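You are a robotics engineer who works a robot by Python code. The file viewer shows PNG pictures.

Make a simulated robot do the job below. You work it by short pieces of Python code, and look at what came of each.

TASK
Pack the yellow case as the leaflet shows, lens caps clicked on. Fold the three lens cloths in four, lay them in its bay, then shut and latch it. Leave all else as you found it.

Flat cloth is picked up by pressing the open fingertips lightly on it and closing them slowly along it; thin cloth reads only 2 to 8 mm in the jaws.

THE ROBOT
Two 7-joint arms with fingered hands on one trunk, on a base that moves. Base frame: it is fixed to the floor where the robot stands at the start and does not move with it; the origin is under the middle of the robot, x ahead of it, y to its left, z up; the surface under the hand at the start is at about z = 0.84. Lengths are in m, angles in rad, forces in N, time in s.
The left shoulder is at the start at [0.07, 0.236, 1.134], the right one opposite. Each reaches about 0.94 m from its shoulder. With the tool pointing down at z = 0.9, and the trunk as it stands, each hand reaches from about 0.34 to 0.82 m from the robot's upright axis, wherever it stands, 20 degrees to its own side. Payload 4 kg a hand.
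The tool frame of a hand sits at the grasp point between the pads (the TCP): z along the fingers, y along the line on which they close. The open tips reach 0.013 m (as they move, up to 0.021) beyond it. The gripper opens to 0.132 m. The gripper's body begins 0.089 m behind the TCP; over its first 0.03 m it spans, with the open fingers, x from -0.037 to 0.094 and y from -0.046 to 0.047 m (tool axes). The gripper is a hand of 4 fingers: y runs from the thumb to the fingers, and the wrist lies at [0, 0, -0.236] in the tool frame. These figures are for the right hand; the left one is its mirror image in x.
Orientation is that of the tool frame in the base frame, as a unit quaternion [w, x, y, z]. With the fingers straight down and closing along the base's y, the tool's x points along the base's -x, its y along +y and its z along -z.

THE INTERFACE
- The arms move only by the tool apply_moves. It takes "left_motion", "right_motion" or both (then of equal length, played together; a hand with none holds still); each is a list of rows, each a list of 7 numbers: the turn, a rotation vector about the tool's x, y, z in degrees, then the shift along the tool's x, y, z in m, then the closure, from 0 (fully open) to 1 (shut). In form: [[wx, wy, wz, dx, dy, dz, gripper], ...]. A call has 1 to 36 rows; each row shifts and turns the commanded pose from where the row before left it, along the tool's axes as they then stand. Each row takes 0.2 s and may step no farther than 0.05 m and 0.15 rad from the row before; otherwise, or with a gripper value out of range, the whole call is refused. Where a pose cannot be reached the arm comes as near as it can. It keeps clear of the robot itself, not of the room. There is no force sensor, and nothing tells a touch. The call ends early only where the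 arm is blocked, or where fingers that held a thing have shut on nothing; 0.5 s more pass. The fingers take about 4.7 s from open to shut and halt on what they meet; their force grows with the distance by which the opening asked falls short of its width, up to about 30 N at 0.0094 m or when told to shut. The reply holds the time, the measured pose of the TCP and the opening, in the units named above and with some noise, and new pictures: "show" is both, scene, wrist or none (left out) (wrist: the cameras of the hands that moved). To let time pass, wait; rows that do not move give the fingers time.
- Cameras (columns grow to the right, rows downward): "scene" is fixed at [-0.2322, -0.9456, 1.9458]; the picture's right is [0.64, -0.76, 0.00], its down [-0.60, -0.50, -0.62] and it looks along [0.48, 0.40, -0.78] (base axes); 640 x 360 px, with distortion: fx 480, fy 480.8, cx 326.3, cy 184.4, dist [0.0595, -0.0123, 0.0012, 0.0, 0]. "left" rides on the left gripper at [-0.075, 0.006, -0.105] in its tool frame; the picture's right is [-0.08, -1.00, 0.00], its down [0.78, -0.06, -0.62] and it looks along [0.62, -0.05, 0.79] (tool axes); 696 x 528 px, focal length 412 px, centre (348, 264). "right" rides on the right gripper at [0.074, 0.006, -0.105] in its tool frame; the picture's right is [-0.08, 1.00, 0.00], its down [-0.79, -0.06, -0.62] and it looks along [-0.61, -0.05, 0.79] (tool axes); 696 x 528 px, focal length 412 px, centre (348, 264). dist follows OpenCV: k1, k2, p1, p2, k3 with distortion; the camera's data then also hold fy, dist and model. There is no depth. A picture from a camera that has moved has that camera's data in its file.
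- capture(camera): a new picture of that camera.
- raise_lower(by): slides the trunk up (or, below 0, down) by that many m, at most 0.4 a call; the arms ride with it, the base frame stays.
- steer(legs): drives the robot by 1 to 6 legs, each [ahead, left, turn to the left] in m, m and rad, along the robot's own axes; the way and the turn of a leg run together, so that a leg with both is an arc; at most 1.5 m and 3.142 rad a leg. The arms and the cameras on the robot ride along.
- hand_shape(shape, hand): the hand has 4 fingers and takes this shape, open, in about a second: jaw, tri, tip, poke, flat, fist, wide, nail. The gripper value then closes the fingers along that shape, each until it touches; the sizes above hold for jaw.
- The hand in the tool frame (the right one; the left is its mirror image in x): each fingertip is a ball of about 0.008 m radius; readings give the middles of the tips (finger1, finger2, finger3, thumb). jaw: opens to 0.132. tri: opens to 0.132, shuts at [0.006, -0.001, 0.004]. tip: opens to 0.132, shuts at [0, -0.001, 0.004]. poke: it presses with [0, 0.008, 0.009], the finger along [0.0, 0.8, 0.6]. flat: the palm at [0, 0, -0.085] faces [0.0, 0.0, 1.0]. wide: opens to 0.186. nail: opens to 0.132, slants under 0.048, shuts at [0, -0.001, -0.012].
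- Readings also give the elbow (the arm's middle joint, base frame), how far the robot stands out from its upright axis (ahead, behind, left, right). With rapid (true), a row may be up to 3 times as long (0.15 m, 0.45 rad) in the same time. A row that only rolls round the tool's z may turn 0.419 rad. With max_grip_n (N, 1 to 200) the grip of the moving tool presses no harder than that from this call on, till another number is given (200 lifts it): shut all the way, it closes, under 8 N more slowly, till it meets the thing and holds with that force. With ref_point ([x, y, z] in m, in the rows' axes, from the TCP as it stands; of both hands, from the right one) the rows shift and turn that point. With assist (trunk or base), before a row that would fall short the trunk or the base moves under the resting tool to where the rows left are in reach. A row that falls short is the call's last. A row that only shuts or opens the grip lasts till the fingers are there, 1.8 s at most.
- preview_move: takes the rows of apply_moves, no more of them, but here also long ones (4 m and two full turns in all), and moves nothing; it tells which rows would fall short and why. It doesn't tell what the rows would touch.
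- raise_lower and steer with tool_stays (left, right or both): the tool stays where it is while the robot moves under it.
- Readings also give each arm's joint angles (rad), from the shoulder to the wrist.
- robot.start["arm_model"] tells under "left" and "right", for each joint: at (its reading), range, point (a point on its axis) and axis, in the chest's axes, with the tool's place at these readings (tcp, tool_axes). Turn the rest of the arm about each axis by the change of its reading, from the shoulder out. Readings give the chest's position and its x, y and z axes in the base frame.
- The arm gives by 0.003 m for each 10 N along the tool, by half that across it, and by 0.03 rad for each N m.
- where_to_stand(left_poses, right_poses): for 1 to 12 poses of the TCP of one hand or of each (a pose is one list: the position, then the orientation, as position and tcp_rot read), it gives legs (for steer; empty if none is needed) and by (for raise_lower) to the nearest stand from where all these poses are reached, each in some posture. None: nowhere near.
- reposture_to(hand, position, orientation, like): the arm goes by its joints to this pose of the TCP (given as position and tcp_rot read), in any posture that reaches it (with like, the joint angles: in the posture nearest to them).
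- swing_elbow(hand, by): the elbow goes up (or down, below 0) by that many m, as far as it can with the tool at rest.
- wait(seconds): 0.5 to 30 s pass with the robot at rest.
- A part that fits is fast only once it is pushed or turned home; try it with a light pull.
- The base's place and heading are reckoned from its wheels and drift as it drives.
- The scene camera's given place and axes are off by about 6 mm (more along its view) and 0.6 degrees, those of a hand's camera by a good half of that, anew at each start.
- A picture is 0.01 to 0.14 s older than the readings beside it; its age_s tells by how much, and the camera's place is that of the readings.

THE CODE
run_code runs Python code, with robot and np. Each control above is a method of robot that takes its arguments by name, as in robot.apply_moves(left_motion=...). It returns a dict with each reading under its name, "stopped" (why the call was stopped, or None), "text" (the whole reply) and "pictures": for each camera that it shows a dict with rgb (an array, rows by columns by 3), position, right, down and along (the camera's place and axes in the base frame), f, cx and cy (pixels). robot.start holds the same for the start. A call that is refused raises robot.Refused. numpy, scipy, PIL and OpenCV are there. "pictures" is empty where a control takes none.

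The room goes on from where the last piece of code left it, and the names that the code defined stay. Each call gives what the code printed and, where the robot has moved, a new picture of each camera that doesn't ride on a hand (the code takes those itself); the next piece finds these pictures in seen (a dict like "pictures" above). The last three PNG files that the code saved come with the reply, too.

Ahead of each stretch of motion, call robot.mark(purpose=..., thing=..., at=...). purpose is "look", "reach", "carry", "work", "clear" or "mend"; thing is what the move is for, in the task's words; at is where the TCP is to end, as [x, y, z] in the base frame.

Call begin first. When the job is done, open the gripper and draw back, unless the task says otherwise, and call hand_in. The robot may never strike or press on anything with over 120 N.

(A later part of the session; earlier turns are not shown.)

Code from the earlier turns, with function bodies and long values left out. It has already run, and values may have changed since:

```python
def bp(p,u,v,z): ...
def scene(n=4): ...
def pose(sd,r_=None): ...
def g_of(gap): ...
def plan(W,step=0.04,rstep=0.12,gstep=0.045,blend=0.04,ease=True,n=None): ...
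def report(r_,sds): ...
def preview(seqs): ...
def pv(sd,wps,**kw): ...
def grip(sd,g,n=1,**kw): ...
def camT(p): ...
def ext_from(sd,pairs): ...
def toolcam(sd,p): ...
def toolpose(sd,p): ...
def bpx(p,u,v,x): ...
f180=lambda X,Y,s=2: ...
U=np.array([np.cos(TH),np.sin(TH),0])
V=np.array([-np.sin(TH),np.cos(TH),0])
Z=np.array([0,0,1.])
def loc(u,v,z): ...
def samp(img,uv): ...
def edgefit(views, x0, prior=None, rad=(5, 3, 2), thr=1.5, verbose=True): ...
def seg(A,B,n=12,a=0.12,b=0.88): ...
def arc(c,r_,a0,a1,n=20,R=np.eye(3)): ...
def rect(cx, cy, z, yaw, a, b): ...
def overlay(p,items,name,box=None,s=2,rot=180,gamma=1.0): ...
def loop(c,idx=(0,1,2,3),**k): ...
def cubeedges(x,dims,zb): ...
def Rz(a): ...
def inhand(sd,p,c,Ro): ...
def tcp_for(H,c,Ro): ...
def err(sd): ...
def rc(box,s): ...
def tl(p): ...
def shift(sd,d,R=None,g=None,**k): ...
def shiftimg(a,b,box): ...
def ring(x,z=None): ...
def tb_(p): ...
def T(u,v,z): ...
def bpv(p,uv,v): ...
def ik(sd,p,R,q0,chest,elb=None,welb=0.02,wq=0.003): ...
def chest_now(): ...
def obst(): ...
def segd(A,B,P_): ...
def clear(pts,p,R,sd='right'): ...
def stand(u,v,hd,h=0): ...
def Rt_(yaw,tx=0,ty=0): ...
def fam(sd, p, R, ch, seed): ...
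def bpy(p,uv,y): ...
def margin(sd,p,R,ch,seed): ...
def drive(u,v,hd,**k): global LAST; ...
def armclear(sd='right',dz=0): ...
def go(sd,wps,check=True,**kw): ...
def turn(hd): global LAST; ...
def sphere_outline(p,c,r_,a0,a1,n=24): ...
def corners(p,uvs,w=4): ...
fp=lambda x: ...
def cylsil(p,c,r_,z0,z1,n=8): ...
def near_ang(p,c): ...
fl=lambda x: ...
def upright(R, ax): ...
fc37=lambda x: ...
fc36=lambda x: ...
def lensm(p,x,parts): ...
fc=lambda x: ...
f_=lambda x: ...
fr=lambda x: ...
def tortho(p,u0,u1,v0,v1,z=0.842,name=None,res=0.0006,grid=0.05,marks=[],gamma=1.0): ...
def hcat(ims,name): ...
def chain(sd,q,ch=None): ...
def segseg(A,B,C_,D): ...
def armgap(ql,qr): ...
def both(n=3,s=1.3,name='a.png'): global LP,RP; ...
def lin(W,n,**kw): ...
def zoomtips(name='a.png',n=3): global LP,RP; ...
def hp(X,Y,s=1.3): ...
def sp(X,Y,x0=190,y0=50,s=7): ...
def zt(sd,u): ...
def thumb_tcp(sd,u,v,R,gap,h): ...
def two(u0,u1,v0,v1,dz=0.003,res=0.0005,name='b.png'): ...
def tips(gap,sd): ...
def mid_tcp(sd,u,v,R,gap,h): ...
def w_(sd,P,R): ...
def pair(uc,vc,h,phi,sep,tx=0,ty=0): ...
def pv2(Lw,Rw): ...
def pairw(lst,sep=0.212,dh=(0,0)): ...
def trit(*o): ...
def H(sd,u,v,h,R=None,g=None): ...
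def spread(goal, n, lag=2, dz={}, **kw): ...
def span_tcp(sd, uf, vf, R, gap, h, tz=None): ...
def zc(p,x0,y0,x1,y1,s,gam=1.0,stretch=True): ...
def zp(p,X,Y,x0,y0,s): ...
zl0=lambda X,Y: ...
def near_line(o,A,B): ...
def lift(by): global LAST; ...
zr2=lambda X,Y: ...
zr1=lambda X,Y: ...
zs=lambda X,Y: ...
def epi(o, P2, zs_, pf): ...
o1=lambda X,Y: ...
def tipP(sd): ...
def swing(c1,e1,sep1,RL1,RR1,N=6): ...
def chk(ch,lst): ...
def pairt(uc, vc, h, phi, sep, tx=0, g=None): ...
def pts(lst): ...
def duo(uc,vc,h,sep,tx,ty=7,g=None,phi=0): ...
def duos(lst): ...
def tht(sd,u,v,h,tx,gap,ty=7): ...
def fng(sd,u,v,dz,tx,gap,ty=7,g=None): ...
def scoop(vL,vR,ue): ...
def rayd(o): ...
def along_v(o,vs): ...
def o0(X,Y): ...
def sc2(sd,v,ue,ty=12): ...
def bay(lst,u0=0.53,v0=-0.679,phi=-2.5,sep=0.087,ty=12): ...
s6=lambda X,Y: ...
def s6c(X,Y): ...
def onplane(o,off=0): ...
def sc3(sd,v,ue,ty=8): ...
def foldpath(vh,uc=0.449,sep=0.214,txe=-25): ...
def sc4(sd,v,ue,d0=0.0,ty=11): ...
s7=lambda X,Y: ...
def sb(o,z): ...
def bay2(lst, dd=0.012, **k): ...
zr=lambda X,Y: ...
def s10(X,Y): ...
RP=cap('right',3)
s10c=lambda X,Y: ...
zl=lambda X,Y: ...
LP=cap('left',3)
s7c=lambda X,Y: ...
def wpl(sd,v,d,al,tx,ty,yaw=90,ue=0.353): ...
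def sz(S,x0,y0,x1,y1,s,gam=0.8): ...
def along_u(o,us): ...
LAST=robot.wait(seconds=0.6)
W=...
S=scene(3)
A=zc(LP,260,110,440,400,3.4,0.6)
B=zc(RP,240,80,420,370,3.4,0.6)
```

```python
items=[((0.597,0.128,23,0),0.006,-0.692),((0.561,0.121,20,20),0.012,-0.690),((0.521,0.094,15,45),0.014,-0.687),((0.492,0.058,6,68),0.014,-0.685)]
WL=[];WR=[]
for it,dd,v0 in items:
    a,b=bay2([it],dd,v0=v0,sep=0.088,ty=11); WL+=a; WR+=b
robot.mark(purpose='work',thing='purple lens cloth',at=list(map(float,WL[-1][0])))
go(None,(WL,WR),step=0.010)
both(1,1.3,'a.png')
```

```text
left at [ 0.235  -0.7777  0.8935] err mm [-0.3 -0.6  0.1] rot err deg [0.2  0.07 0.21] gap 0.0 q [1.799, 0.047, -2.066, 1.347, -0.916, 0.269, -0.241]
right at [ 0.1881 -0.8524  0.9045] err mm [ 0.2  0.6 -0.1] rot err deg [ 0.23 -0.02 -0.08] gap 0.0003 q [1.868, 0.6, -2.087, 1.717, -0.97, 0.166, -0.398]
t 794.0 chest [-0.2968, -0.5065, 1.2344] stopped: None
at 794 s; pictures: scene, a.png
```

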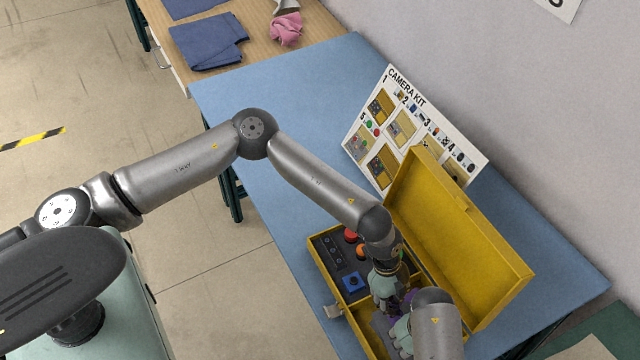

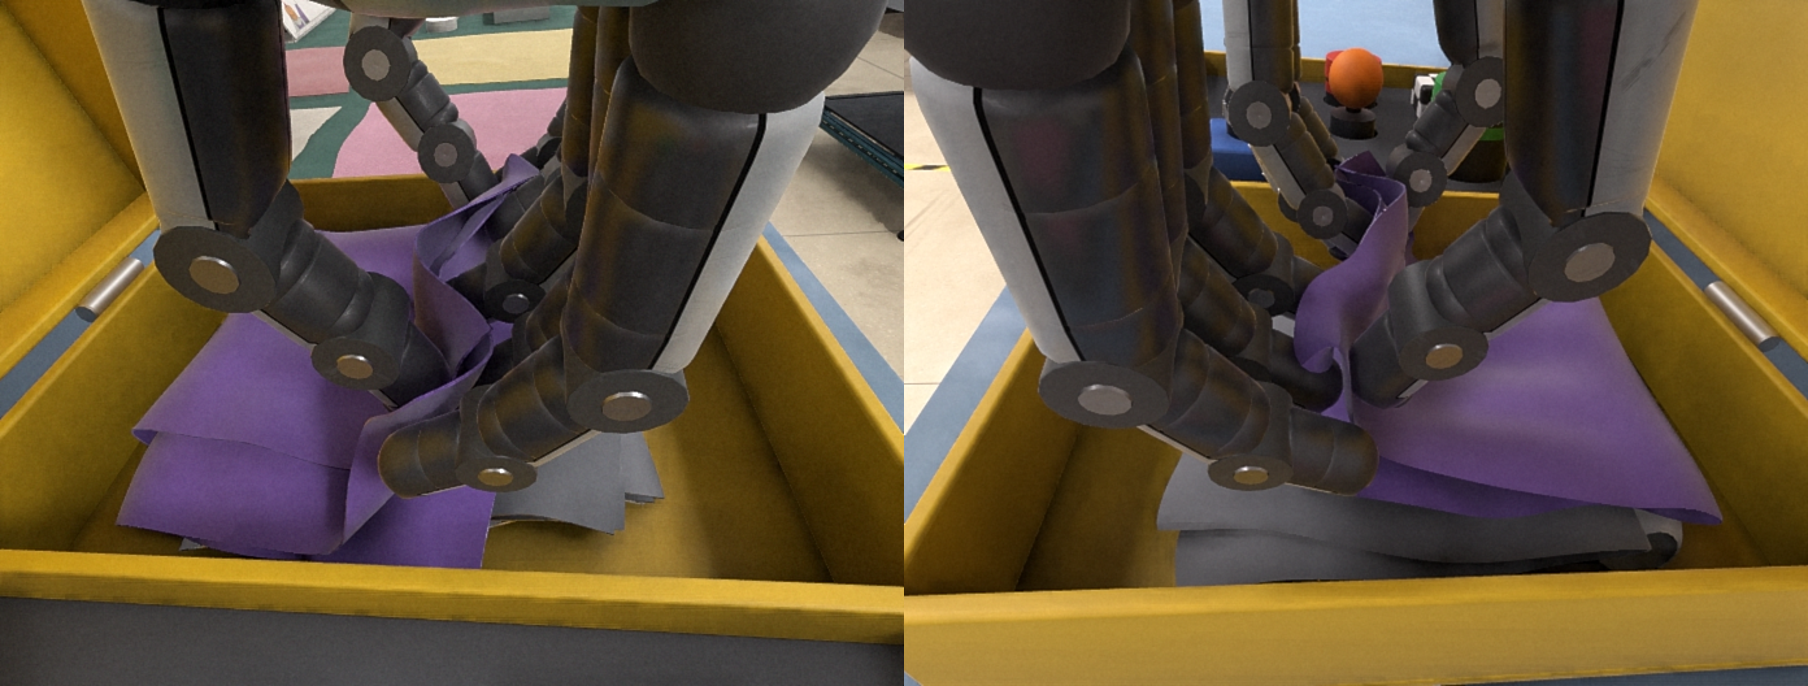

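```python
for X,Y in [(483,567),(495,495),(118,523),(133,432),(340,545),(230,318),(310,232),(623,531),(663,497)]:
    print('L',(X,Y),tb_(bp(*hp(X,Y),0.838+0.031)), tb_(bp(*hp(X,Y),0.838+0.022)))
for X,Y in [(1721,521),(1600,300),(1355,497),(1158,528),(1645,548)]:
    print('R',(X,Y),tb_(bp(*hp(X,Y),0.844+0.034)))
for sd in ('left','right'):
    p,R=pose(sd)
    print(sd,tb_(p),[np.round(tb_(p+R@np.array(v)),3) for v in LAST[sd+'_fingertips']])
```

```text
L (483, 567) [ 0.4937 -0.6024  0.869 ] [ 0.4942 -0.6069  0.86  ]
L (495, 495) [ 0.4907 -0.6202  0.869 ] [ 0.491  -0.6262  0.86  ]
L (118, 523) [ 0.584  -0.6144  0.869 ] [ 0.5917 -0.62    0.86  ]
L (133, 432) [ 0.5954 -0.6439  0.869 ] [ 0.604  -0.6518  0.86  ]
L (340, 545) [ 0.5264 -0.6078  0.869 ] [ 0.5295 -0.6128  0.86  ]
L (230, 318) [ 0.5854 -0.6971  0.869 ] [ 0.5933 -0.7093  0.86  ]
L (310, 232) [ 0.5706 -0.7589  0.869 ] [ 0.5772 -0.776   0.86  ]
L (623, 531) [ 0.4627 -0.6103  0.869 ] [ 0.4606 -0.6155  0.86  ]
L (663, 497) [ 0.4519 -0.6187  0.869 ] [ 0.449  -0.6246  0.86  ]
R (1721, 521) [ 0.5754 -0.7596  0.878 ]
R (1600, 300) [ 0.5902 -0.6651  0.878 ]
R (1355, 497) [ 0.4831 -0.7462  0.878 ]
R (1158, 528) [ 0.4375 -0.7511  0.878 ]
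R (1645, 548) [ 0.5509 -0.7649  0.878 ]
left [ 0.5003 -0.6401  0.8935] [array([ 0.505, -0.618,  0.887]), array([ 0.491, -0.641,  0.884]), array([ 0.499, -0.663,  0.894]), array([ 0.508, -0.641,  0.89 ])]
right [ 0.4836 -0.7267  0.9045] [array([ 0.479, -0.749,  0.897]), array([ 0.475, -0.726,  0.899]), array([ 0.481, -0.703,  0.904]), array([ 0.492, -0.727,  0.903])]
at 794 s; pictures: none, as the robot has not moved
```

```python
g=g_of(0.015)
robot.mark(purpose='clear',thing='purple lens cloth',at=list(map(float,T(0.445,-0.64,0.98))))
lin({'left':(None,None,g),'right':(None,None,g)},4)
W=bay2([(0.479,0.053,-2,80),(0.456,0.052,-6,90),(0.445,0.068,-6,90),(0.445,0.14,0,90)],0.014,v0=-0.685,sep=0.088,ty=11)
go(None,W,step=0.009)
both(1,1.3,'a.png')
```

```text
left at [ 0.2357 -0.7776  0.8936] err mm [ 0.4 -0.5  0.2] rot err deg [0.2  0.07 0.21] gap 0.0142 q [1.799, 0.047, -2.066, 1.344, -0.916, 0.271, -0.243]
right at [ 0.1881 -0.8527  0.9049] err mm [0.2 0.3 0.3] rot err deg [ 0.21 -0.03 -0.24] gap 0.0148 q [1.868, 0.6, -2.087, 1.717, -0.97, 0.166, -0.398]
t 795.9 chest [-0.2969, -0.5065, 1.2344] stopped: None
left at [ 0.1931 -0.7584  0.9781] err mm [ 0.4 -0.1  0.1] rot err deg [-0.19  0.24 -0.27] gap 0.0145 q [1.944, 0.103, -1.965, 1.464, -1.047, 0.45, -0.176]
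right at [ 0.1445 -0.8339  0.9844] err mm [ 0.2 -0.   0.4] rot err deg [-0.24  0.02 -0.07] gap 0.0151 q [2.016, 0.644, -2.014, 1.822, -1.134, 0.367, -0.328]
t 799.5 chest [-0.2971, -0.5066, 1.2342] stopped: None
at 800 s; pictures: scene, a.png
```

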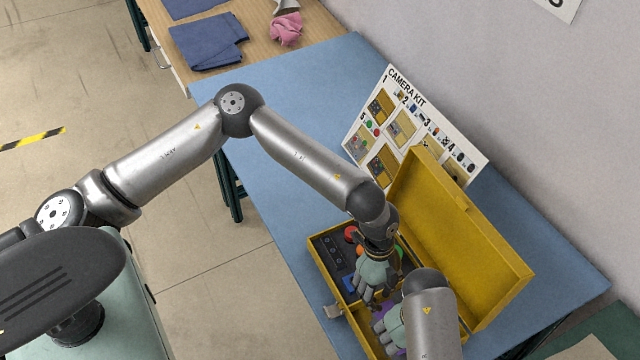

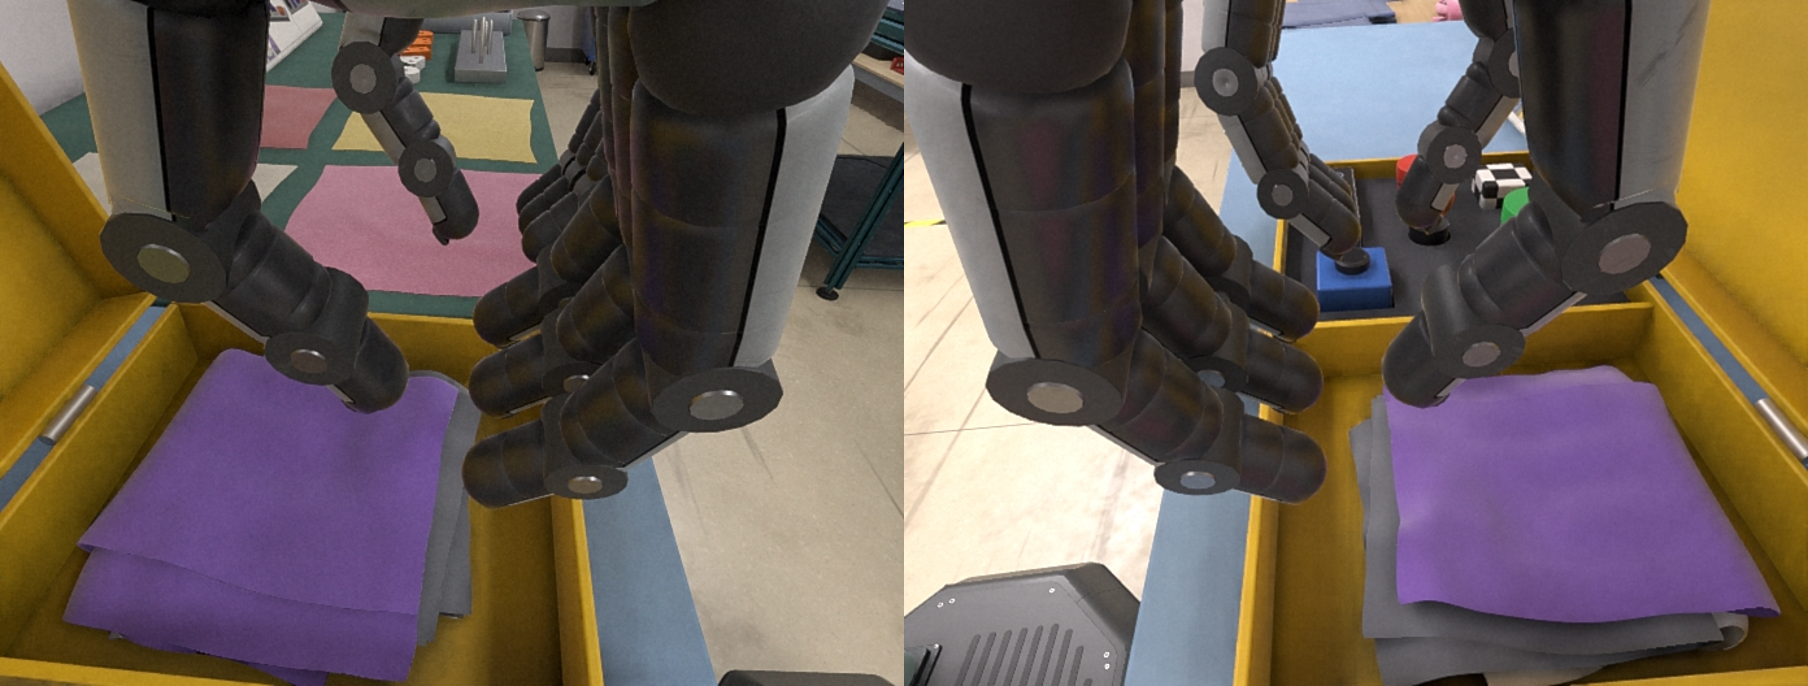

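```python
for X,Y in [(413,679),(457,385),(225,350),(79,545),(65,618),(325,683)]:
    print('L',(X,Y),tb_(bp(*hp(X,Y),0.838+0.033)))
for X,Y in [(1399,603),(1780,610),(1655,385),(1612,366),(1385,385)]:
    print('R',(X,Y),tb_(bp(*hp(X,Y),0.844+0.033)))
print(trit(hp(79,545),hp(1655,385)))
print(trit(hp(457,385),hp(1399,603)))
print(trit(hp(222,352),hp(1780,610)))
two(0.38,0.66,-0.80,-0.56,0.035)
```

```text
L (413, 679) [ 0.4627 -0.6029  0.871 ]
L (457, 385) [ 0.4521 -0.7368  0.871 ]
L (225, 350) [ 0.5785 -0.7566  0.871 ]
L (79, 545) [ 0.5942 -0.643   0.871 ]
L (65, 618) [ 0.5841 -0.6167  0.871 ]
L (325, 683) [ 0.4907 -0.6006  0.871 ]
R (1399, 603) [ 0.448  -0.7375  0.877 ]
R (1780, 610) [ 0.5793 -0.7566  0.877 ]
R (1655, 385) [ 0.5947 -0.6481  0.877 ]
R (1612, 366) [ 0.58   -0.6321  0.877 ]
R (1385, 385) [ 0.4603 -0.6296  0.877 ]
(array([ 0.5969, -0.6439,  0.871 ]), array([0.0022, 0.0022]))
(array([ 0.4503, -0.7355,  0.872 ]), array([0.0017, 0.0017]))
(array([ 0.581 , -0.7552,  0.8719]), array([0.0018, 0.0018]))
at 800 s; pictures: b.png
```

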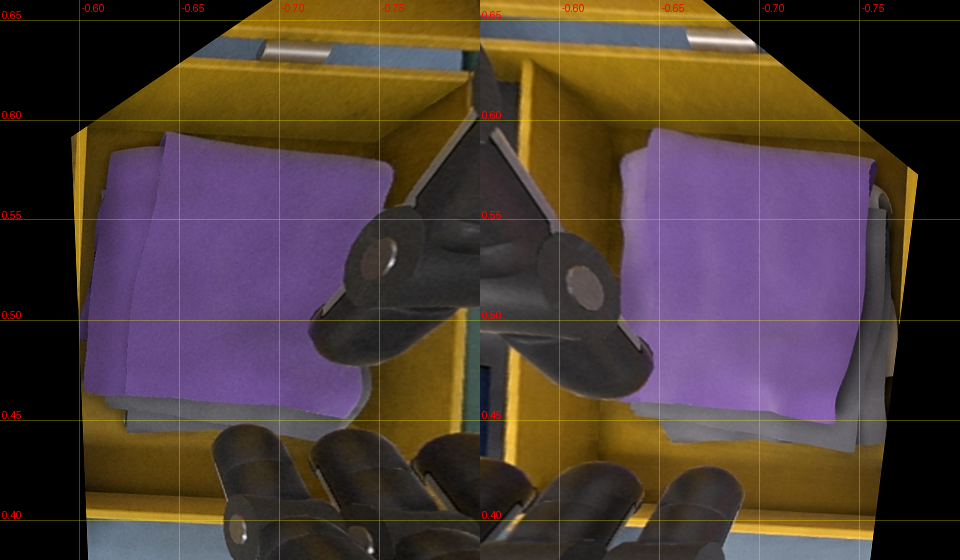

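```python
print('pin a',trit(hp(88,391),hp(1800,450)),'pin b',trit(hp(52,436),hp(1764,403)))
def P3(u,v,z,tx,ty=0,gap=None,yaw=87.5):
    return (T(u,v,z),Rt_(yaw,tx=tx,ty=ty),None if gap is None else g_of(gap))
WL=[P3(0.39,-0.56,1.01,4,8,0.015),P3(0.325,-0.475,1.01,10,5,0.015)]
WR=[P3(0.49,-0.705,1.11,12,-5,0.05),P3(0.585,-0.68,1.175,22,0,0.085)]
robot.mark(purpose='reach',thing='lid of the yellow case',at=list(map(float,WR[-1][0])))
go(None,(WL,WR),step=0.02)
both(2,1.3,'a.png')
S=scene(3); sz(S,290,130,560,360,4).save('b.png')
```

```text
pin a (array([ 0.6176, -0.7047,  0.8919]), array([0.0018, 0.0018])) pin b (array([ 0.6195, -0.6795,  0.892 ]), array([0.0027, 0.0027]))
left at [ 0.132  -0.5598  1.0089] err mm [ 0.8  0.6 -1.1] rot err deg [0.07 0.36 0.14] gap 0.0145 q [2.149, 0.597, -1.918, 2.325, -1.161, 0.15, 0.099]
right at [ 0.2996 -0.8437  1.1757] err mm [0.1 1.8 0.7] rot err deg [ 0.03  0.2  -0.05] gap 0.0829 q [2.286, 0.218, -2.075, 1.309, -1.253, 0.408, -0.456]
t 803.3 chest [-0.2971, -0.5047, 1.2348] stopped: None
at 803 s; pictures: scene, a.png, b.png
```

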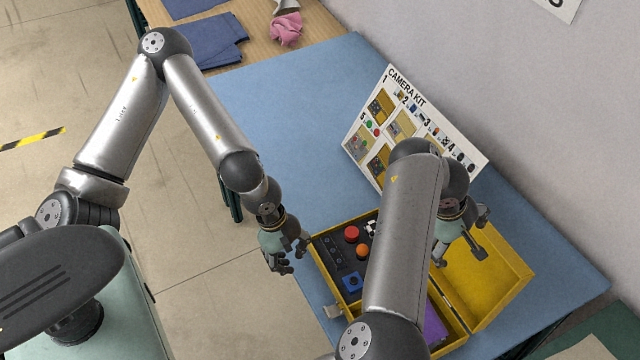

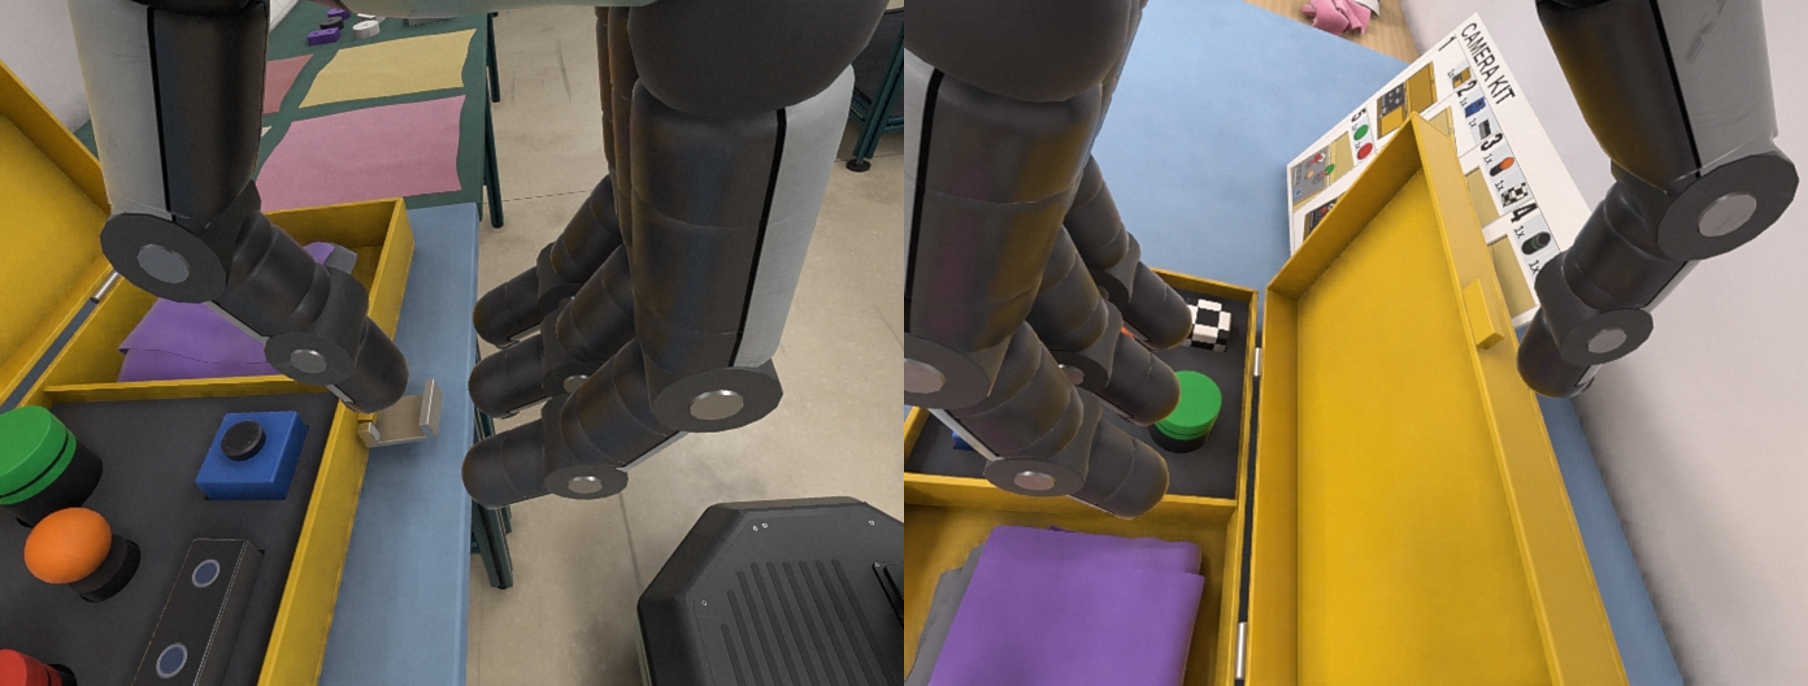

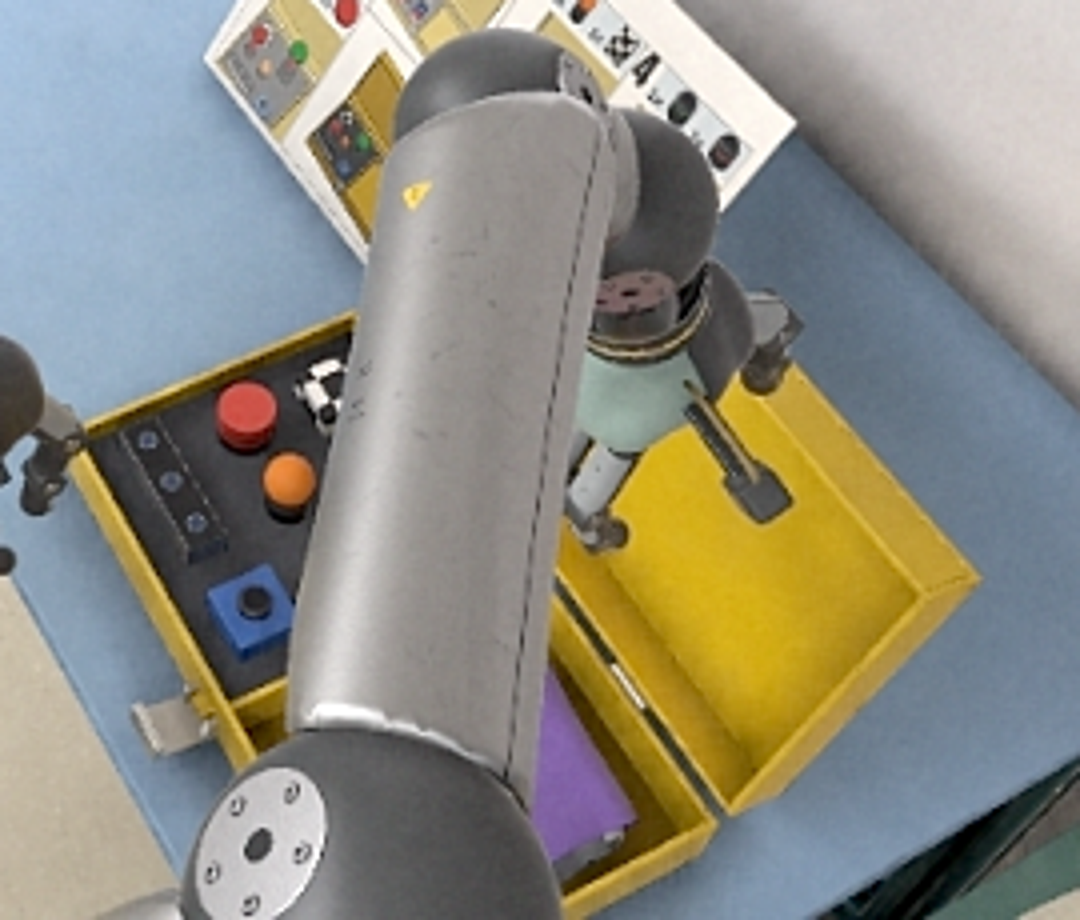

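```python
S0=dict(S); LP0=dict(LP); RP0=dict(RP)
print('far-left base corner',tb_(bp(*hp(1258,292),0.887)))
print('base back wall outer', tb_(bp(*hp(1244,560),0.887)), tb_(bp(*hp(1233,680),0.887)))
print('left wall', tb_(bp(*hp(1160,268),0.887)))
for z in (0.887,0.892):
    print('pins',z,[np.round(tb_(bp(*hp(X,Y),z)),4) for X,Y in [(1258,349),(1257,376),(1243,623),(1240,680)]])
print('front wall L', [np.round(tb_(bp(*hp(X,Y),0.881)),4) for X,Y in [(403,199),(350,400),(277,683)]])
for X,Y in [(1413,112),(1452,130),(1269,288),(1299,299)]:
    print((X,Y),along_v(hp(X,Y),[-0.38,-0.39,-0.40]))
A=zc(RP,370,60,520,300,4.2,0.8); B=zc(LP,250,270,360,360,8,0.7)
hcat([A,B],'b.png')
```

```text
far-left base corner [ 0.634  -0.3859  0.887 ]
base back wall outer [ 0.622  -0.6403  0.887 ] [ 0.6158 -0.7109  0.887 ]
left wall [ 0.5417 -0.3774  0.887 ]
pins 0.887 [array([ 0.6334, -0.4559,  0.887 ]), array([ 0.6323, -0.4855,  0.887 ]), array([ 0.6217, -0.6798,  0.887 ]), array([ 0.6201, -0.7113,  0.887 ])]
pins 0.892 [array([ 0.6322, -0.4598,  0.892 ]), array([ 0.631, -0.489,  0.892]), array([ 0.6206, -0.6807,  0.892 ]), array([ 0.619 , -0.7118,  0.892 ])]
front wall L [array([ 0.3988, -0.7767,  0.881 ]), array([ 0.4075, -0.5699,  0.881 ]), array([ 0.4125, -0.4345,  0.881 ])]
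(1413, 112) [[0.698, -0.38, 1.102], [0.694, -0.39, 1.107], [0.69, -0.4, 1.111]]
(1452, 130) [[0.735, -0.38, 1.098], [0.729, -0.39, 1.103], [0.724, -0.4, 1.108]]
(1269, 288) [[0.645, -0.38, 0.889], [0.642, -0.39, 0.9], [0.639, -0.4, 0.91]]
(1299, 299) [[0.678, -0.38, 0.881], [0.674, -0.39, 0.892], [0.671, -0.4, 0.902]]
at 803 s; pictures: b.png
```

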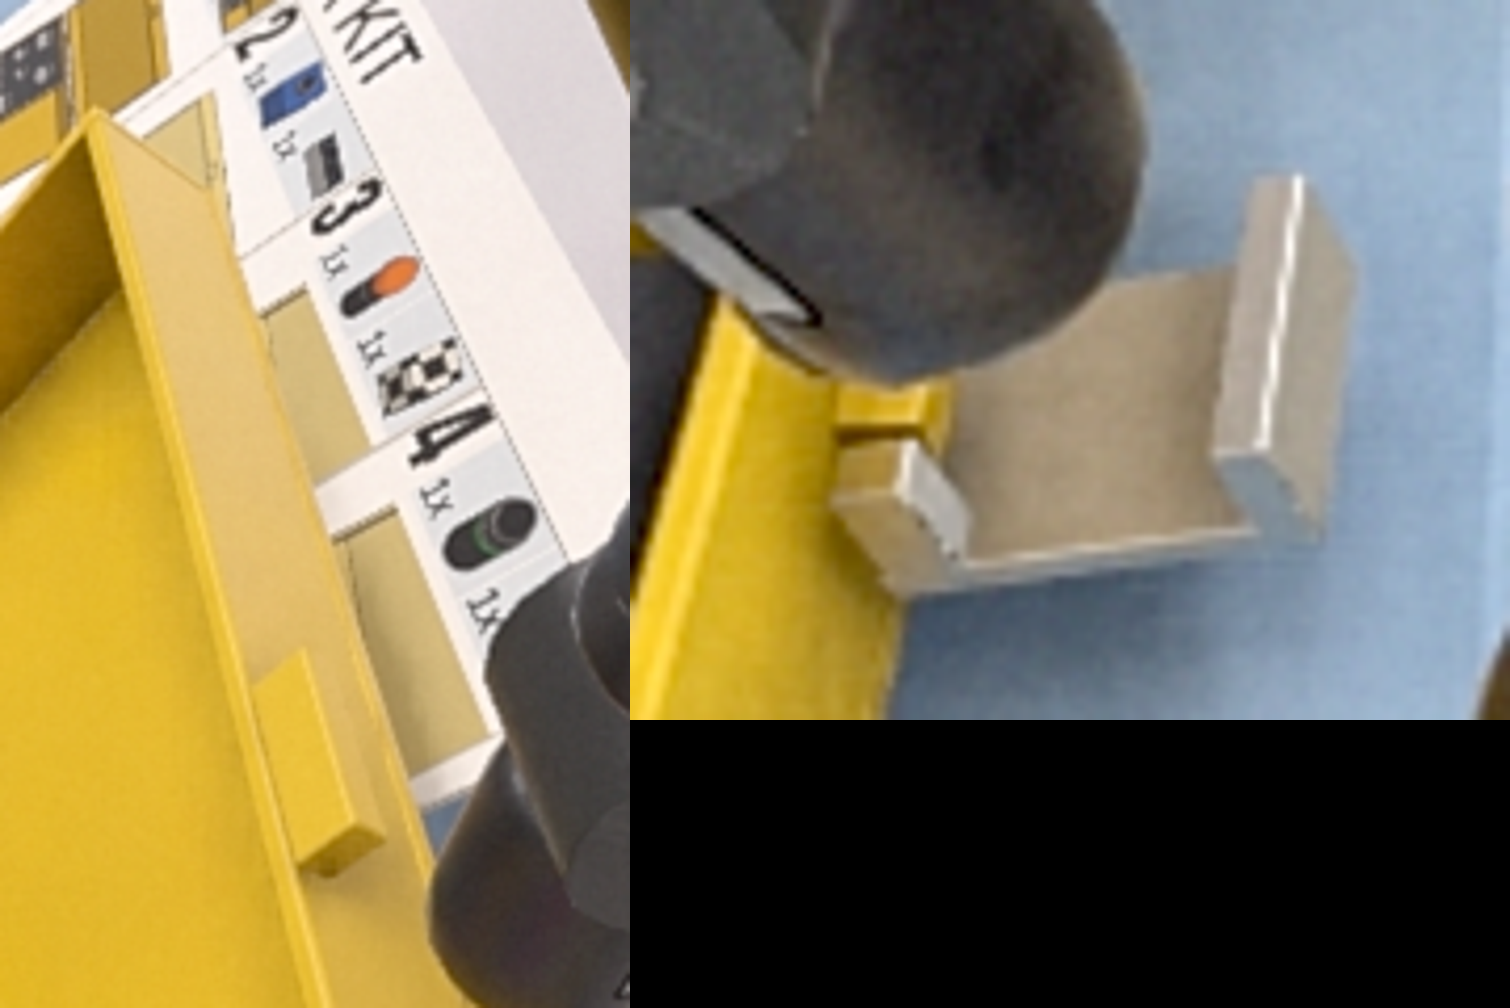

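```python
HD=-2.7
Aax=np.cos(np.radians(HD))*U+np.sin(np.radians(HD))*V; Bax=np.cross(Z,Aax)
HH=T(0.6212,-0.668,0.890); LL=0.224; DD=0.037
def lidpose(th,tx,gap,a_mid=None,a_f=None,b_mid=None,b_f=None,ty=0):
    t=np.radians(th); d=-np.cos(t)*Aax+np.sin(t)*Z; n=np.sin(t)*Aax+np.cos(t)*Z
    R=Rt_(90+HD,tx=tx,ty=ty)
    if a_mid is not None:
        m=HH+(LL-a_mid)*d+(DD/2 if b_mid is None else b_mid)*n
        p=m-R@np.array([0,0,0.005])
    else:
        f=HH+(LL-a_f)*d+b_f*n
        p=f-R@np.array([0,gap/2+0.008,0.005])
    return (p,R,g_of(gap))
def rep(th,w):
    t=np.radians(th); d=-np.cos(t)*Aax+np.sin(t)*Z; n=np.sin(t)*Aax+np.cos(t)*Z
    p,R,g=w; gap=0.132*(1-g)
    f=p+R@np.array([0,gap/2+0.008,0.005]); h=p+R@np.array([0,-gap/2-0.009,0.004])
    return 'th %d TCP %s finger a %.3f b %.3f thumb a %.3f b %.3f'%(th,np.round(tb_(p),3),LL-(f-HH)@d,(f-HH)@n,LL-(h-HH)@d,(h-HH)@n)
AP=[lidpose(105,18,0.08,a_mid=-0.04,b_mid=0.0),lidpose(105,14,0.075,a_mid=-0.005),lidpose(105,12,0.07,a_mid=0.034)]
ths=[103,95,85,75,65,55,45,35,25,15]
ARC=[]
for th in ths:
    tx=np.interp(th,[5,72,105],[55,18,12]); rho=np.radians(tx-(90-th)); gap=0.052
    amid=0.017+(gap+0.017)/2*abs(np.sin(rho))
    ARC.append(lidpose(th,tx,gap,a_mid=amid))
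for w in AP: print(rep(105,w))
for th,w in zip(ths,ARC): print(rep(th,w))
```

```text
th 105 TCP [ 0.688 -0.671  1.15 ] finger a -0.014 b -0.040 thumb a -0.068 b 0.041
th 105 TCP [ 0.697 -0.672  1.111] finger a 0.017 b -0.021 thumb a -0.028 b 0.059
th 105 TCP [ 0.687 -0.671  1.074] finger a 0.054 b -0.020 thumb a 0.013 b 0.057
th 103 TCP [ 0.681 -0.671  1.078] finger a 0.046 b -0.012 thumb a 0.016 b 0.050
th 95 TCP [ 0.655 -0.67   1.088] finger a 0.039 b -0.014 thumb a 0.016 b 0.051
th 85 TCP [ 0.621 -0.668  1.096] finger a 0.030 b -0.015 thumb a 0.016 b 0.053
th 75 TCP [ 0.584 -0.666  1.098] finger a 0.020 b -0.015 thumb a 0.016 b 0.053
th 65 TCP [ 0.549 -0.665  1.088] finger a 0.017 b -0.015 thumb a 0.020 b 0.054
th 55 TCP [ 0.518 -0.663  1.071] finger a 0.017 b -0.015 thumb a 0.025 b 0.053
th 45 TCP [ 0.49  -0.662  1.049] finger a 0.017 b -0.015 thumb a 0.031 b 0.053
th 35 TCP [ 0.467 -0.661  1.022] finger a 0.017 b -0.014 thumb a 0.036 b 0.052
th 25 TCP [ 0.449 -0.66   0.993] finger a 0.017 b -0.013 thumb a 0.041 b 0.052
th 15 TCP [ 0.437 -0.659  0.961] finger a 0.017 b -0.012 thumb a 0.046 b 0.051
at 803 s; pictures: none, as the robot has not moved
```

```python
t=preview(plan({'right':AP+ARC},step=0.05,rstep=0.2)); print(t[-600:])
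if 'every row is in reach' in t:
    robot.mark(purpose='reach',thing='lid of the yellow case',at=list(map(float,AP[-1][0])))
    go('right',AP,step=0.015)
    both(1,1.3,'a.png')
```

```text
right hand would fall short: row 3, 4 (row 3: joint 3 at its end (1 is at the shoulder); short by 0.016 m and 0.017 rad; another posture of the arm reaches the last pose; with assist the robot looks for a place from which the rows are in reach)
right fingertips at the last pose, as now bent (base frame): [[0.134, -0.781, 0.918], [0.143, -0.76, 0.918], [0.152, -0.739, 0.92], [0.203, -0.787, 0.998]]
at 803 s; pictures: scene
```

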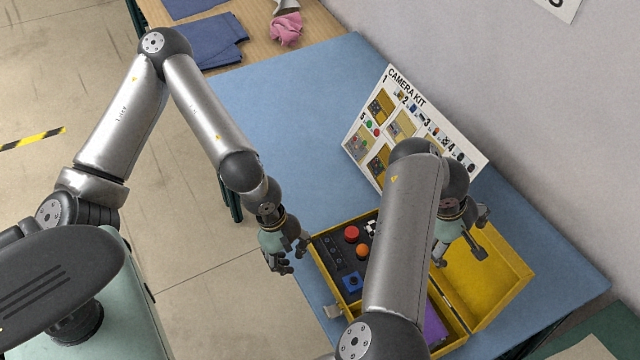

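```python
def mk(tx0,txa):
    AP=[lidpose(105,txa,0.085,a_mid=-0.022,b_mid=-0.012),lidpose(105,(txa+tx0)/2,0.082,a_mid=0.008),lidpose(105,tx0,0.072,a_mid=0.015+0.0445*np.sin(np.radians(tx0+15)))]
    ARC=[]
    for th in ths:
        tx=np.interp(th,[5,72,105],[55,20,tx0]); rho=np.radians(tx-(90-th)); gap=np.interp(th,[85,103],[0.052,0.056])
        amid=0.017+(gap+0.017)/2*abs(np.sin(rho))
        ARC.append(lidpose(th,tx,gap,a_mid=amid))
    return AP,ARC
for tx0,txa in [(14,24),(16,26),(20,30)]:
    AP,ARC=mk(tx0,txa)
    t=preview(plan({'right':AP+ARC},step=0.04,rstep=0.2)); print(tx0,txa,t[:200])
    for w in AP: print(rep(105,w))
```

```text
14 24 right hand would fall short: row 5, 6 (row 5: joint 3 at its end (1 is at the shoulder); short by 0.007 m and 0.017 rad; another posture of the arm reaches the last pose; with assist the robot looks f
th 105 TCP [ 0.671 -0.67   1.135] finger a 0.010 b -0.051 thumb a -0.055 b 0.027
th 105 TCP [ 0.693 -0.671  1.099] finger a 0.035 b -0.022 thumb a -0.021 b 0.059
th 105 TCP [ 0.686 -0.671  1.071] finger a 0.058 b -0.020 thumb a 0.014 b 0.057
16 26 every row is in reach
right fingertips at the last pose, as now bent (base frame): [[0.134, -0.781, 0.918], [0.143, -0.76, 0.918], [0.152, -0.739, 0.92], [0.202, -0.786, 0.998]]
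th 105 TCP [ 0.671 -0.67   1.135] finger a 0.011 b -0.050 thumb a -0.057 b 0.026
th 105 TCP [ 0.693 -0.671  1.099] finger a 0.037 b -0.021 thumb a -0.022 b 0.058
th 105 TCP [ 0.686 -0.671  1.07 ] finger a 0.061 b -0.019 thumb a 0.014 b 0.057
20 30 every row is in reach
right fingertips at the last pose, as now bent (base frame): [[0.134, -0.781, 0.918], [0.143, -0.76, 0.918], [0.152, -0.739, 0.919], [0.203, -0.786, 0.998]]
th 105 TCP [ 0.671 -0.67   1.135] finger a 0.014 b -0.048 thumb a -0.059 b 0.024
th 105 TCP [ 0.693 -0.671  1.098] finger a 0.039 b -0.019 thumb a -0.025 b 0.056
th 105 TCP [ 0.685 -0.671  1.067] finger a 0.066 b -0.018 thumb a 0.014 b 0.055
at 803 s; pictures: scene
```

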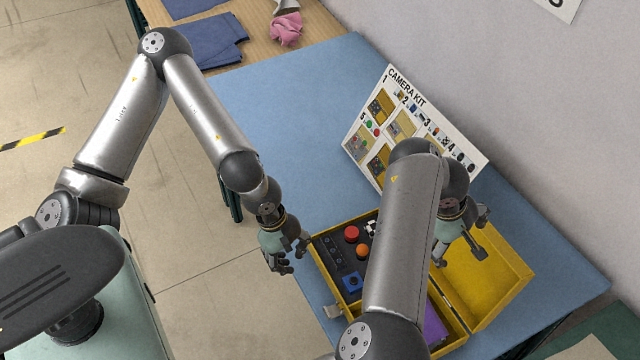

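```python
AP,ARC=mk(19,29)
robot.mark(purpose='reach',thing='lid of the yellow case',at=list(map(float,AP[-1][0])))
go('right',AP,step=0.015)
both(1,1.3,'a.png')
```

```text
right at [ 0.3962 -0.8718  1.0674] err mm [ 0.2  1.5 -0.4] rot err deg [-0.16  0.1  -0.43] gap 0.0728 q [1.958, -0.082, -2.313, 0.642, -1.129, 0.604, -0.688]
t 807.1 chest [-0.2962, -0.5046, 1.2348] stopped: None
at 807 s; pictures: scene, a.png
```

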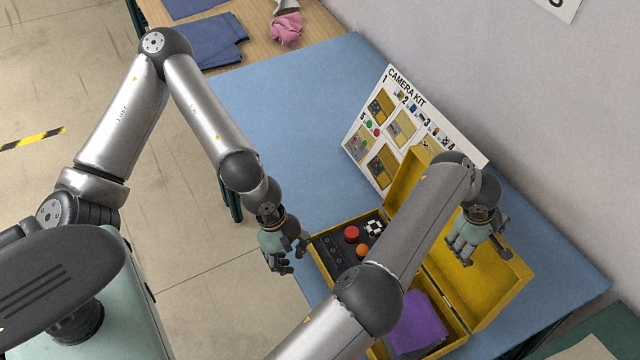

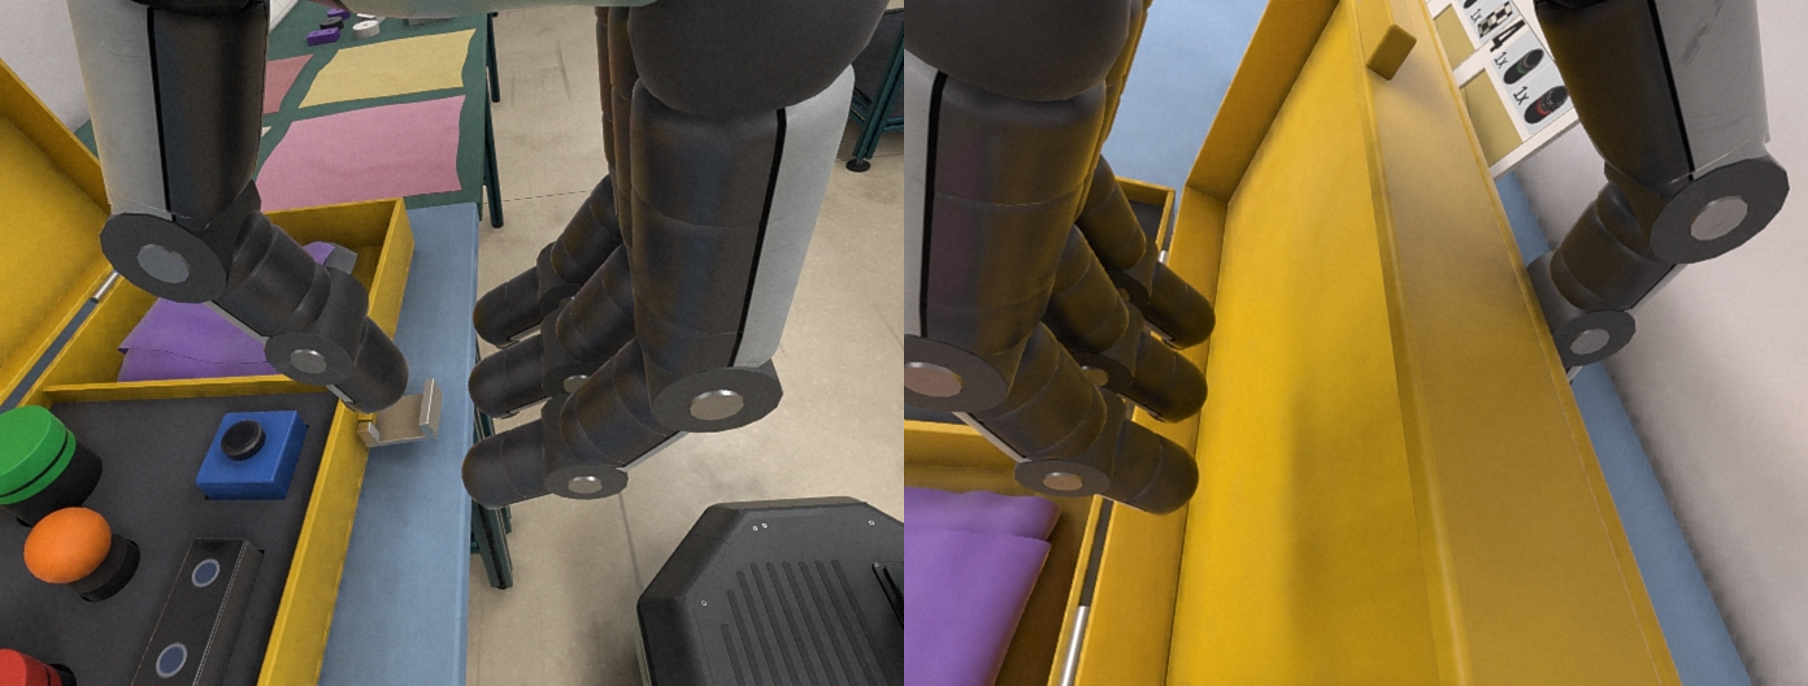

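```python
def lf(p,th=105):
    t=np.radians(th); d=-np.cos(t)*Aax+np.sin(t)*Z; n=np.sin(t)*Aax+np.cos(t)*Z
    q=T(*p)-HH; return np.round([LL-q@d,q@n,q@Bax],4)
for nm,a,b in [('base front',(300,866),(1366,66)),('top front',(358,820),(1394,25)),('top back',(383,840),(1416,42)),('base back',(328,880),(1391,81))]:
    p,e=trit(zp(RP0,a[0],a[1],370,60,4.2),hp(*b)); print(nm,p,e,lf(p))
def hit_a(o,a,th=105):
    t=np.radians(th); d=-np.cos(t)*Aax+np.sin(t)*Z
    c,r_=rayd(o); s=((HH+(LL-a)*d-c)@d)/(r_@d); return lf(tb_(c+s*r_),th)
for X,Y in [(1372,110),(1462,680),(1462,100),(1678,680)]:
    print((X,Y),hit_a(hp(X,Y),0.0),hit_a(hp(X,Y),0.003))
```

```text
base front [ 0.681  -0.6088  1.1098] [0.0011 0.0011] [-0.003  -0.0019  0.062 ]
top front [ 0.6847 -0.6074  1.1201] [0.0011 0.0011] [-0.0139 -0.001   0.0635]
top back [ 0.6909 -0.608   1.1179] [0.0007 0.0007] [-0.0134  0.0055  0.0632]
base back [ 0.6885 -0.608   1.1072] [0.0006 0.0006] [-0.0025  0.006   0.0631]
(1372, 110) [ 0.     -0.0009  0.0455] [0.003  0.0021 0.0531]
(1462, 680) [ 0.     -0.0022 -0.0681] [ 0.003   0.0007 -0.0678]
(1462, 100) [0.     0.0396 0.0904] [0.003  0.0451 0.1008]
(1678, 680) [ 0.      0.0385 -0.0683] [ 0.003  0.044 -0.068]
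at 807 s; pictures: none, as the robot has not moved
```

```python
robot.mark(purpose='work',thing='lid of the yellow case',at=list(map(float,ARC[-1][0])))
go('right',ARC[:6],step=0.012)
both(1,1.3,'a.png')
```

```text
right at [ 0.2432 -0.8042  1.0718] err mm [0.6 1.1 0.3] rot err deg [-0.05 -0.17 -0.02] gap 0.0528 q [2.159, 0.368, -1.97, 1.826, -1.215, -0.019, -0.089]
t 811.9 chest [-0.2975, -0.5051, 1.2346] stopped: None
at 812 s; pictures: scene, a.png
```

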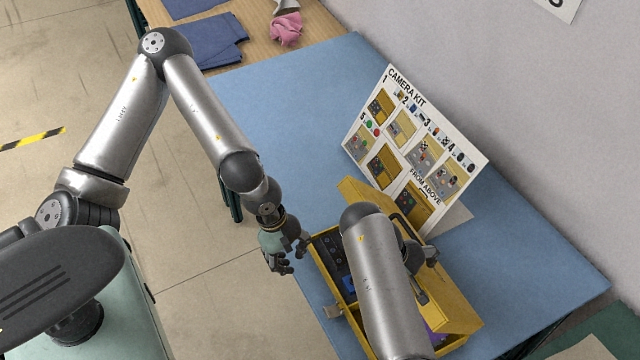

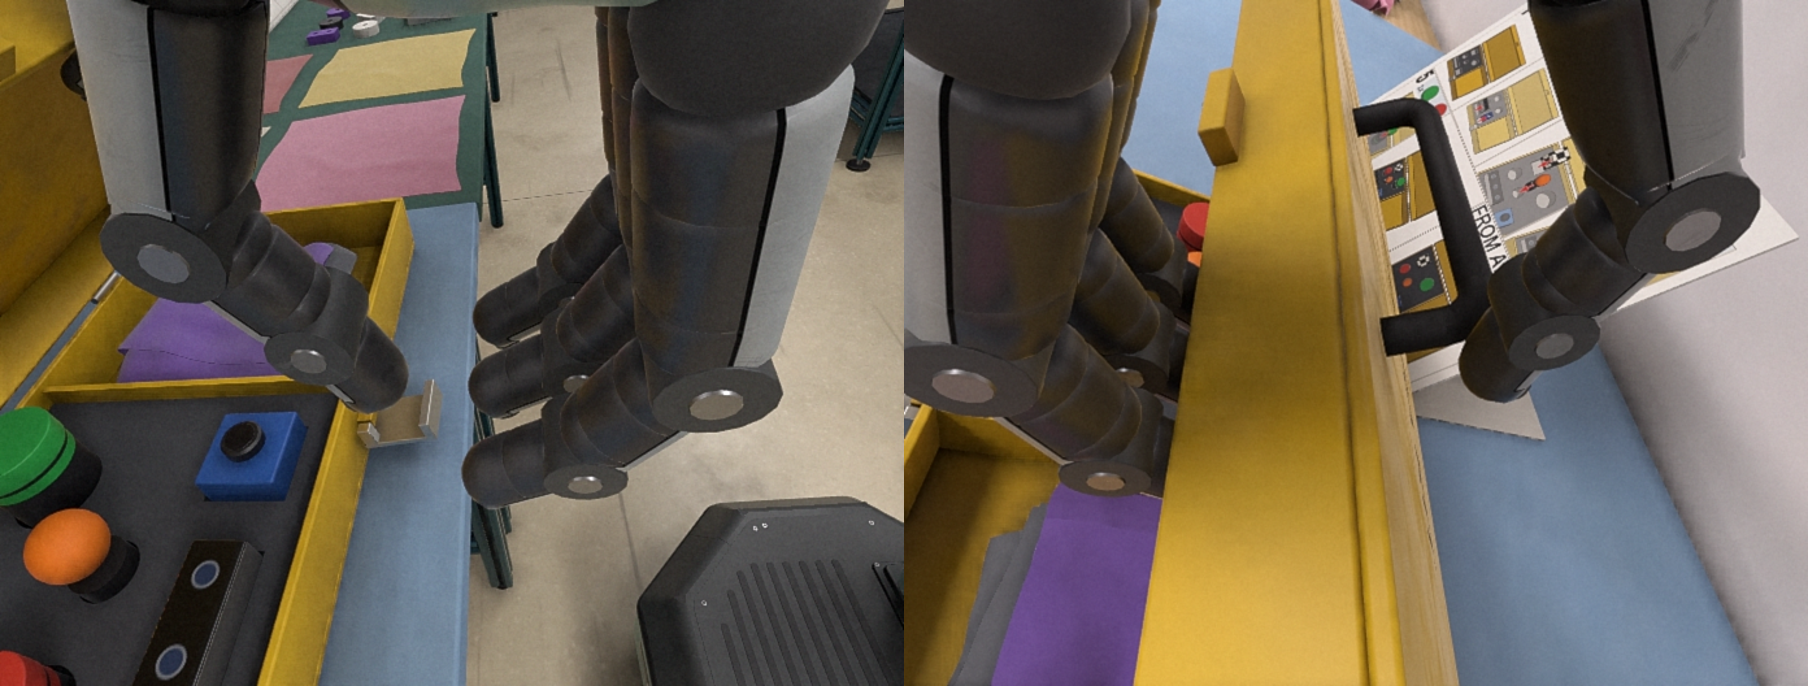

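```python
p,R=pose('right')
def to_tool(o,x):
    c,d=rayd(o); cl=R.T@(c-p); dl=R.T@d; s=(x-cl[0])/dl[0]; return np.round(cl+s*dl,4)
print('distal joint',to_tool(hp(1105,481),0.023+0.0105),'rim',to_tool(hp(1059,478),0.023+0.0105))
print('mid joint',to_tool(hp(963,384),0.023+0.012),'rim',to_tool(hp(1037,378),0.023+0.012))
print('thumb distal',to_tool(hp(1555,346),0.011),'thumb mid',to_tool(hp(1692,232),0.013))
print(LAST['right_fingertips'])
for X,Y in [(1180,370),(1140,680),(1203,230)]:
    print([to_tool(hp(X,Y),x) for x in (0.0,0.023)])
```

```text
distal joint [ 0.0335  0.0469 -0.0162] rim [ 0.0335  0.0537 -0.0186]
mid joint [ 0.035   0.0517 -0.0495] rim [ 0.035   0.0426 -0.0498]
thumb distal [ 0.011  -0.04   -0.0168] thumb mid [ 0.013  -0.0525 -0.048 ]
[[0.0239, 0.0338, 0.005], [0.0002, 0.0351, 0.0052], [-0.0228, 0.0336, 0.0049], [-0.0006, -0.0366, 0.0041]]
[array([ 0.    ,  0.0418, -0.0016]), array([ 0.023 ,  0.0309, -0.0331])]
[array([0.    , 0.2033, 0.4847]), array([0.023 , 0.1431, 0.3046])]
[array([ 0.    ,  0.0273, -0.0427]), array([ 0.023 ,  0.0208, -0.0616])]
at 812 s; pictures: none, as the robot has not moved
```

```python
FIN=[lidpose(0,54,0.052,a_f=0.015,b_f=0.022),lidpose(0,56,0.052,a_f=0.013,b_f=0.0105)]
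OUT=[lidpose(0,56,0.052,a_f=0.0,b_f=0.010),lidpose(0,56,0.052,a_f=-0.008,b_f=0.007),lidpose(0,56,0.052,a_f=-0.013,b_f=0.003),lidpose(0,56,0.052,a_f=-0.028,b_f=0.003)]
for w in FIN+OUT: print(rep(0,w))
t=preview(plan({'right':ARC[6:]+FIN+OUT},step=0.02,rstep=0.2)); print(t[:300])
if 'every row is in reach' in t:
    robot.mark(purpose='work',thing='lid of the yellow case',at=list(map(float,FIN[-1][0])))
    go('right',ARC[6:]+FIN,step=0.011)
    both(1,1.3,'a.png')
```

```text
th 0 TCP [ 0.428 -0.659  0.942] finger a 0.015 b 0.022 thumb a 0.055 b 0.078
th 0 TCP [ 0.425 -0.659  0.931] finger a 0.013 b 0.010 thumb a 0.051 b 0.068
th 0 TCP [ 0.412 -0.658  0.931] finger a 0.000 b 0.010 thumb a 0.038 b 0.068
th 0 TCP [ 0.404 -0.658  0.928] finger a -0.008 b 0.007 thumb a 0.030 b 0.065
th 0 TCP [ 0.399 -0.658  0.924] finger a -0.013 b 0.003 thumb a 0.025 b 0.061
th 0 TCP [ 0.384 -0.657  0.924] finger a -0.028 b 0.003 thumb a 0.010 b 0.061
right hand would fall short: row 12 (row 12: the arm would meet the robot's body; short by 0.008 m and 0.0 rad; another posture of the arm reaches the last pose; with assist the robot looks for a place from which the rows are in reach)
right fingertips at the last pose, as now bent (base frame): [[0
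at 812 s; pictures: scene
```

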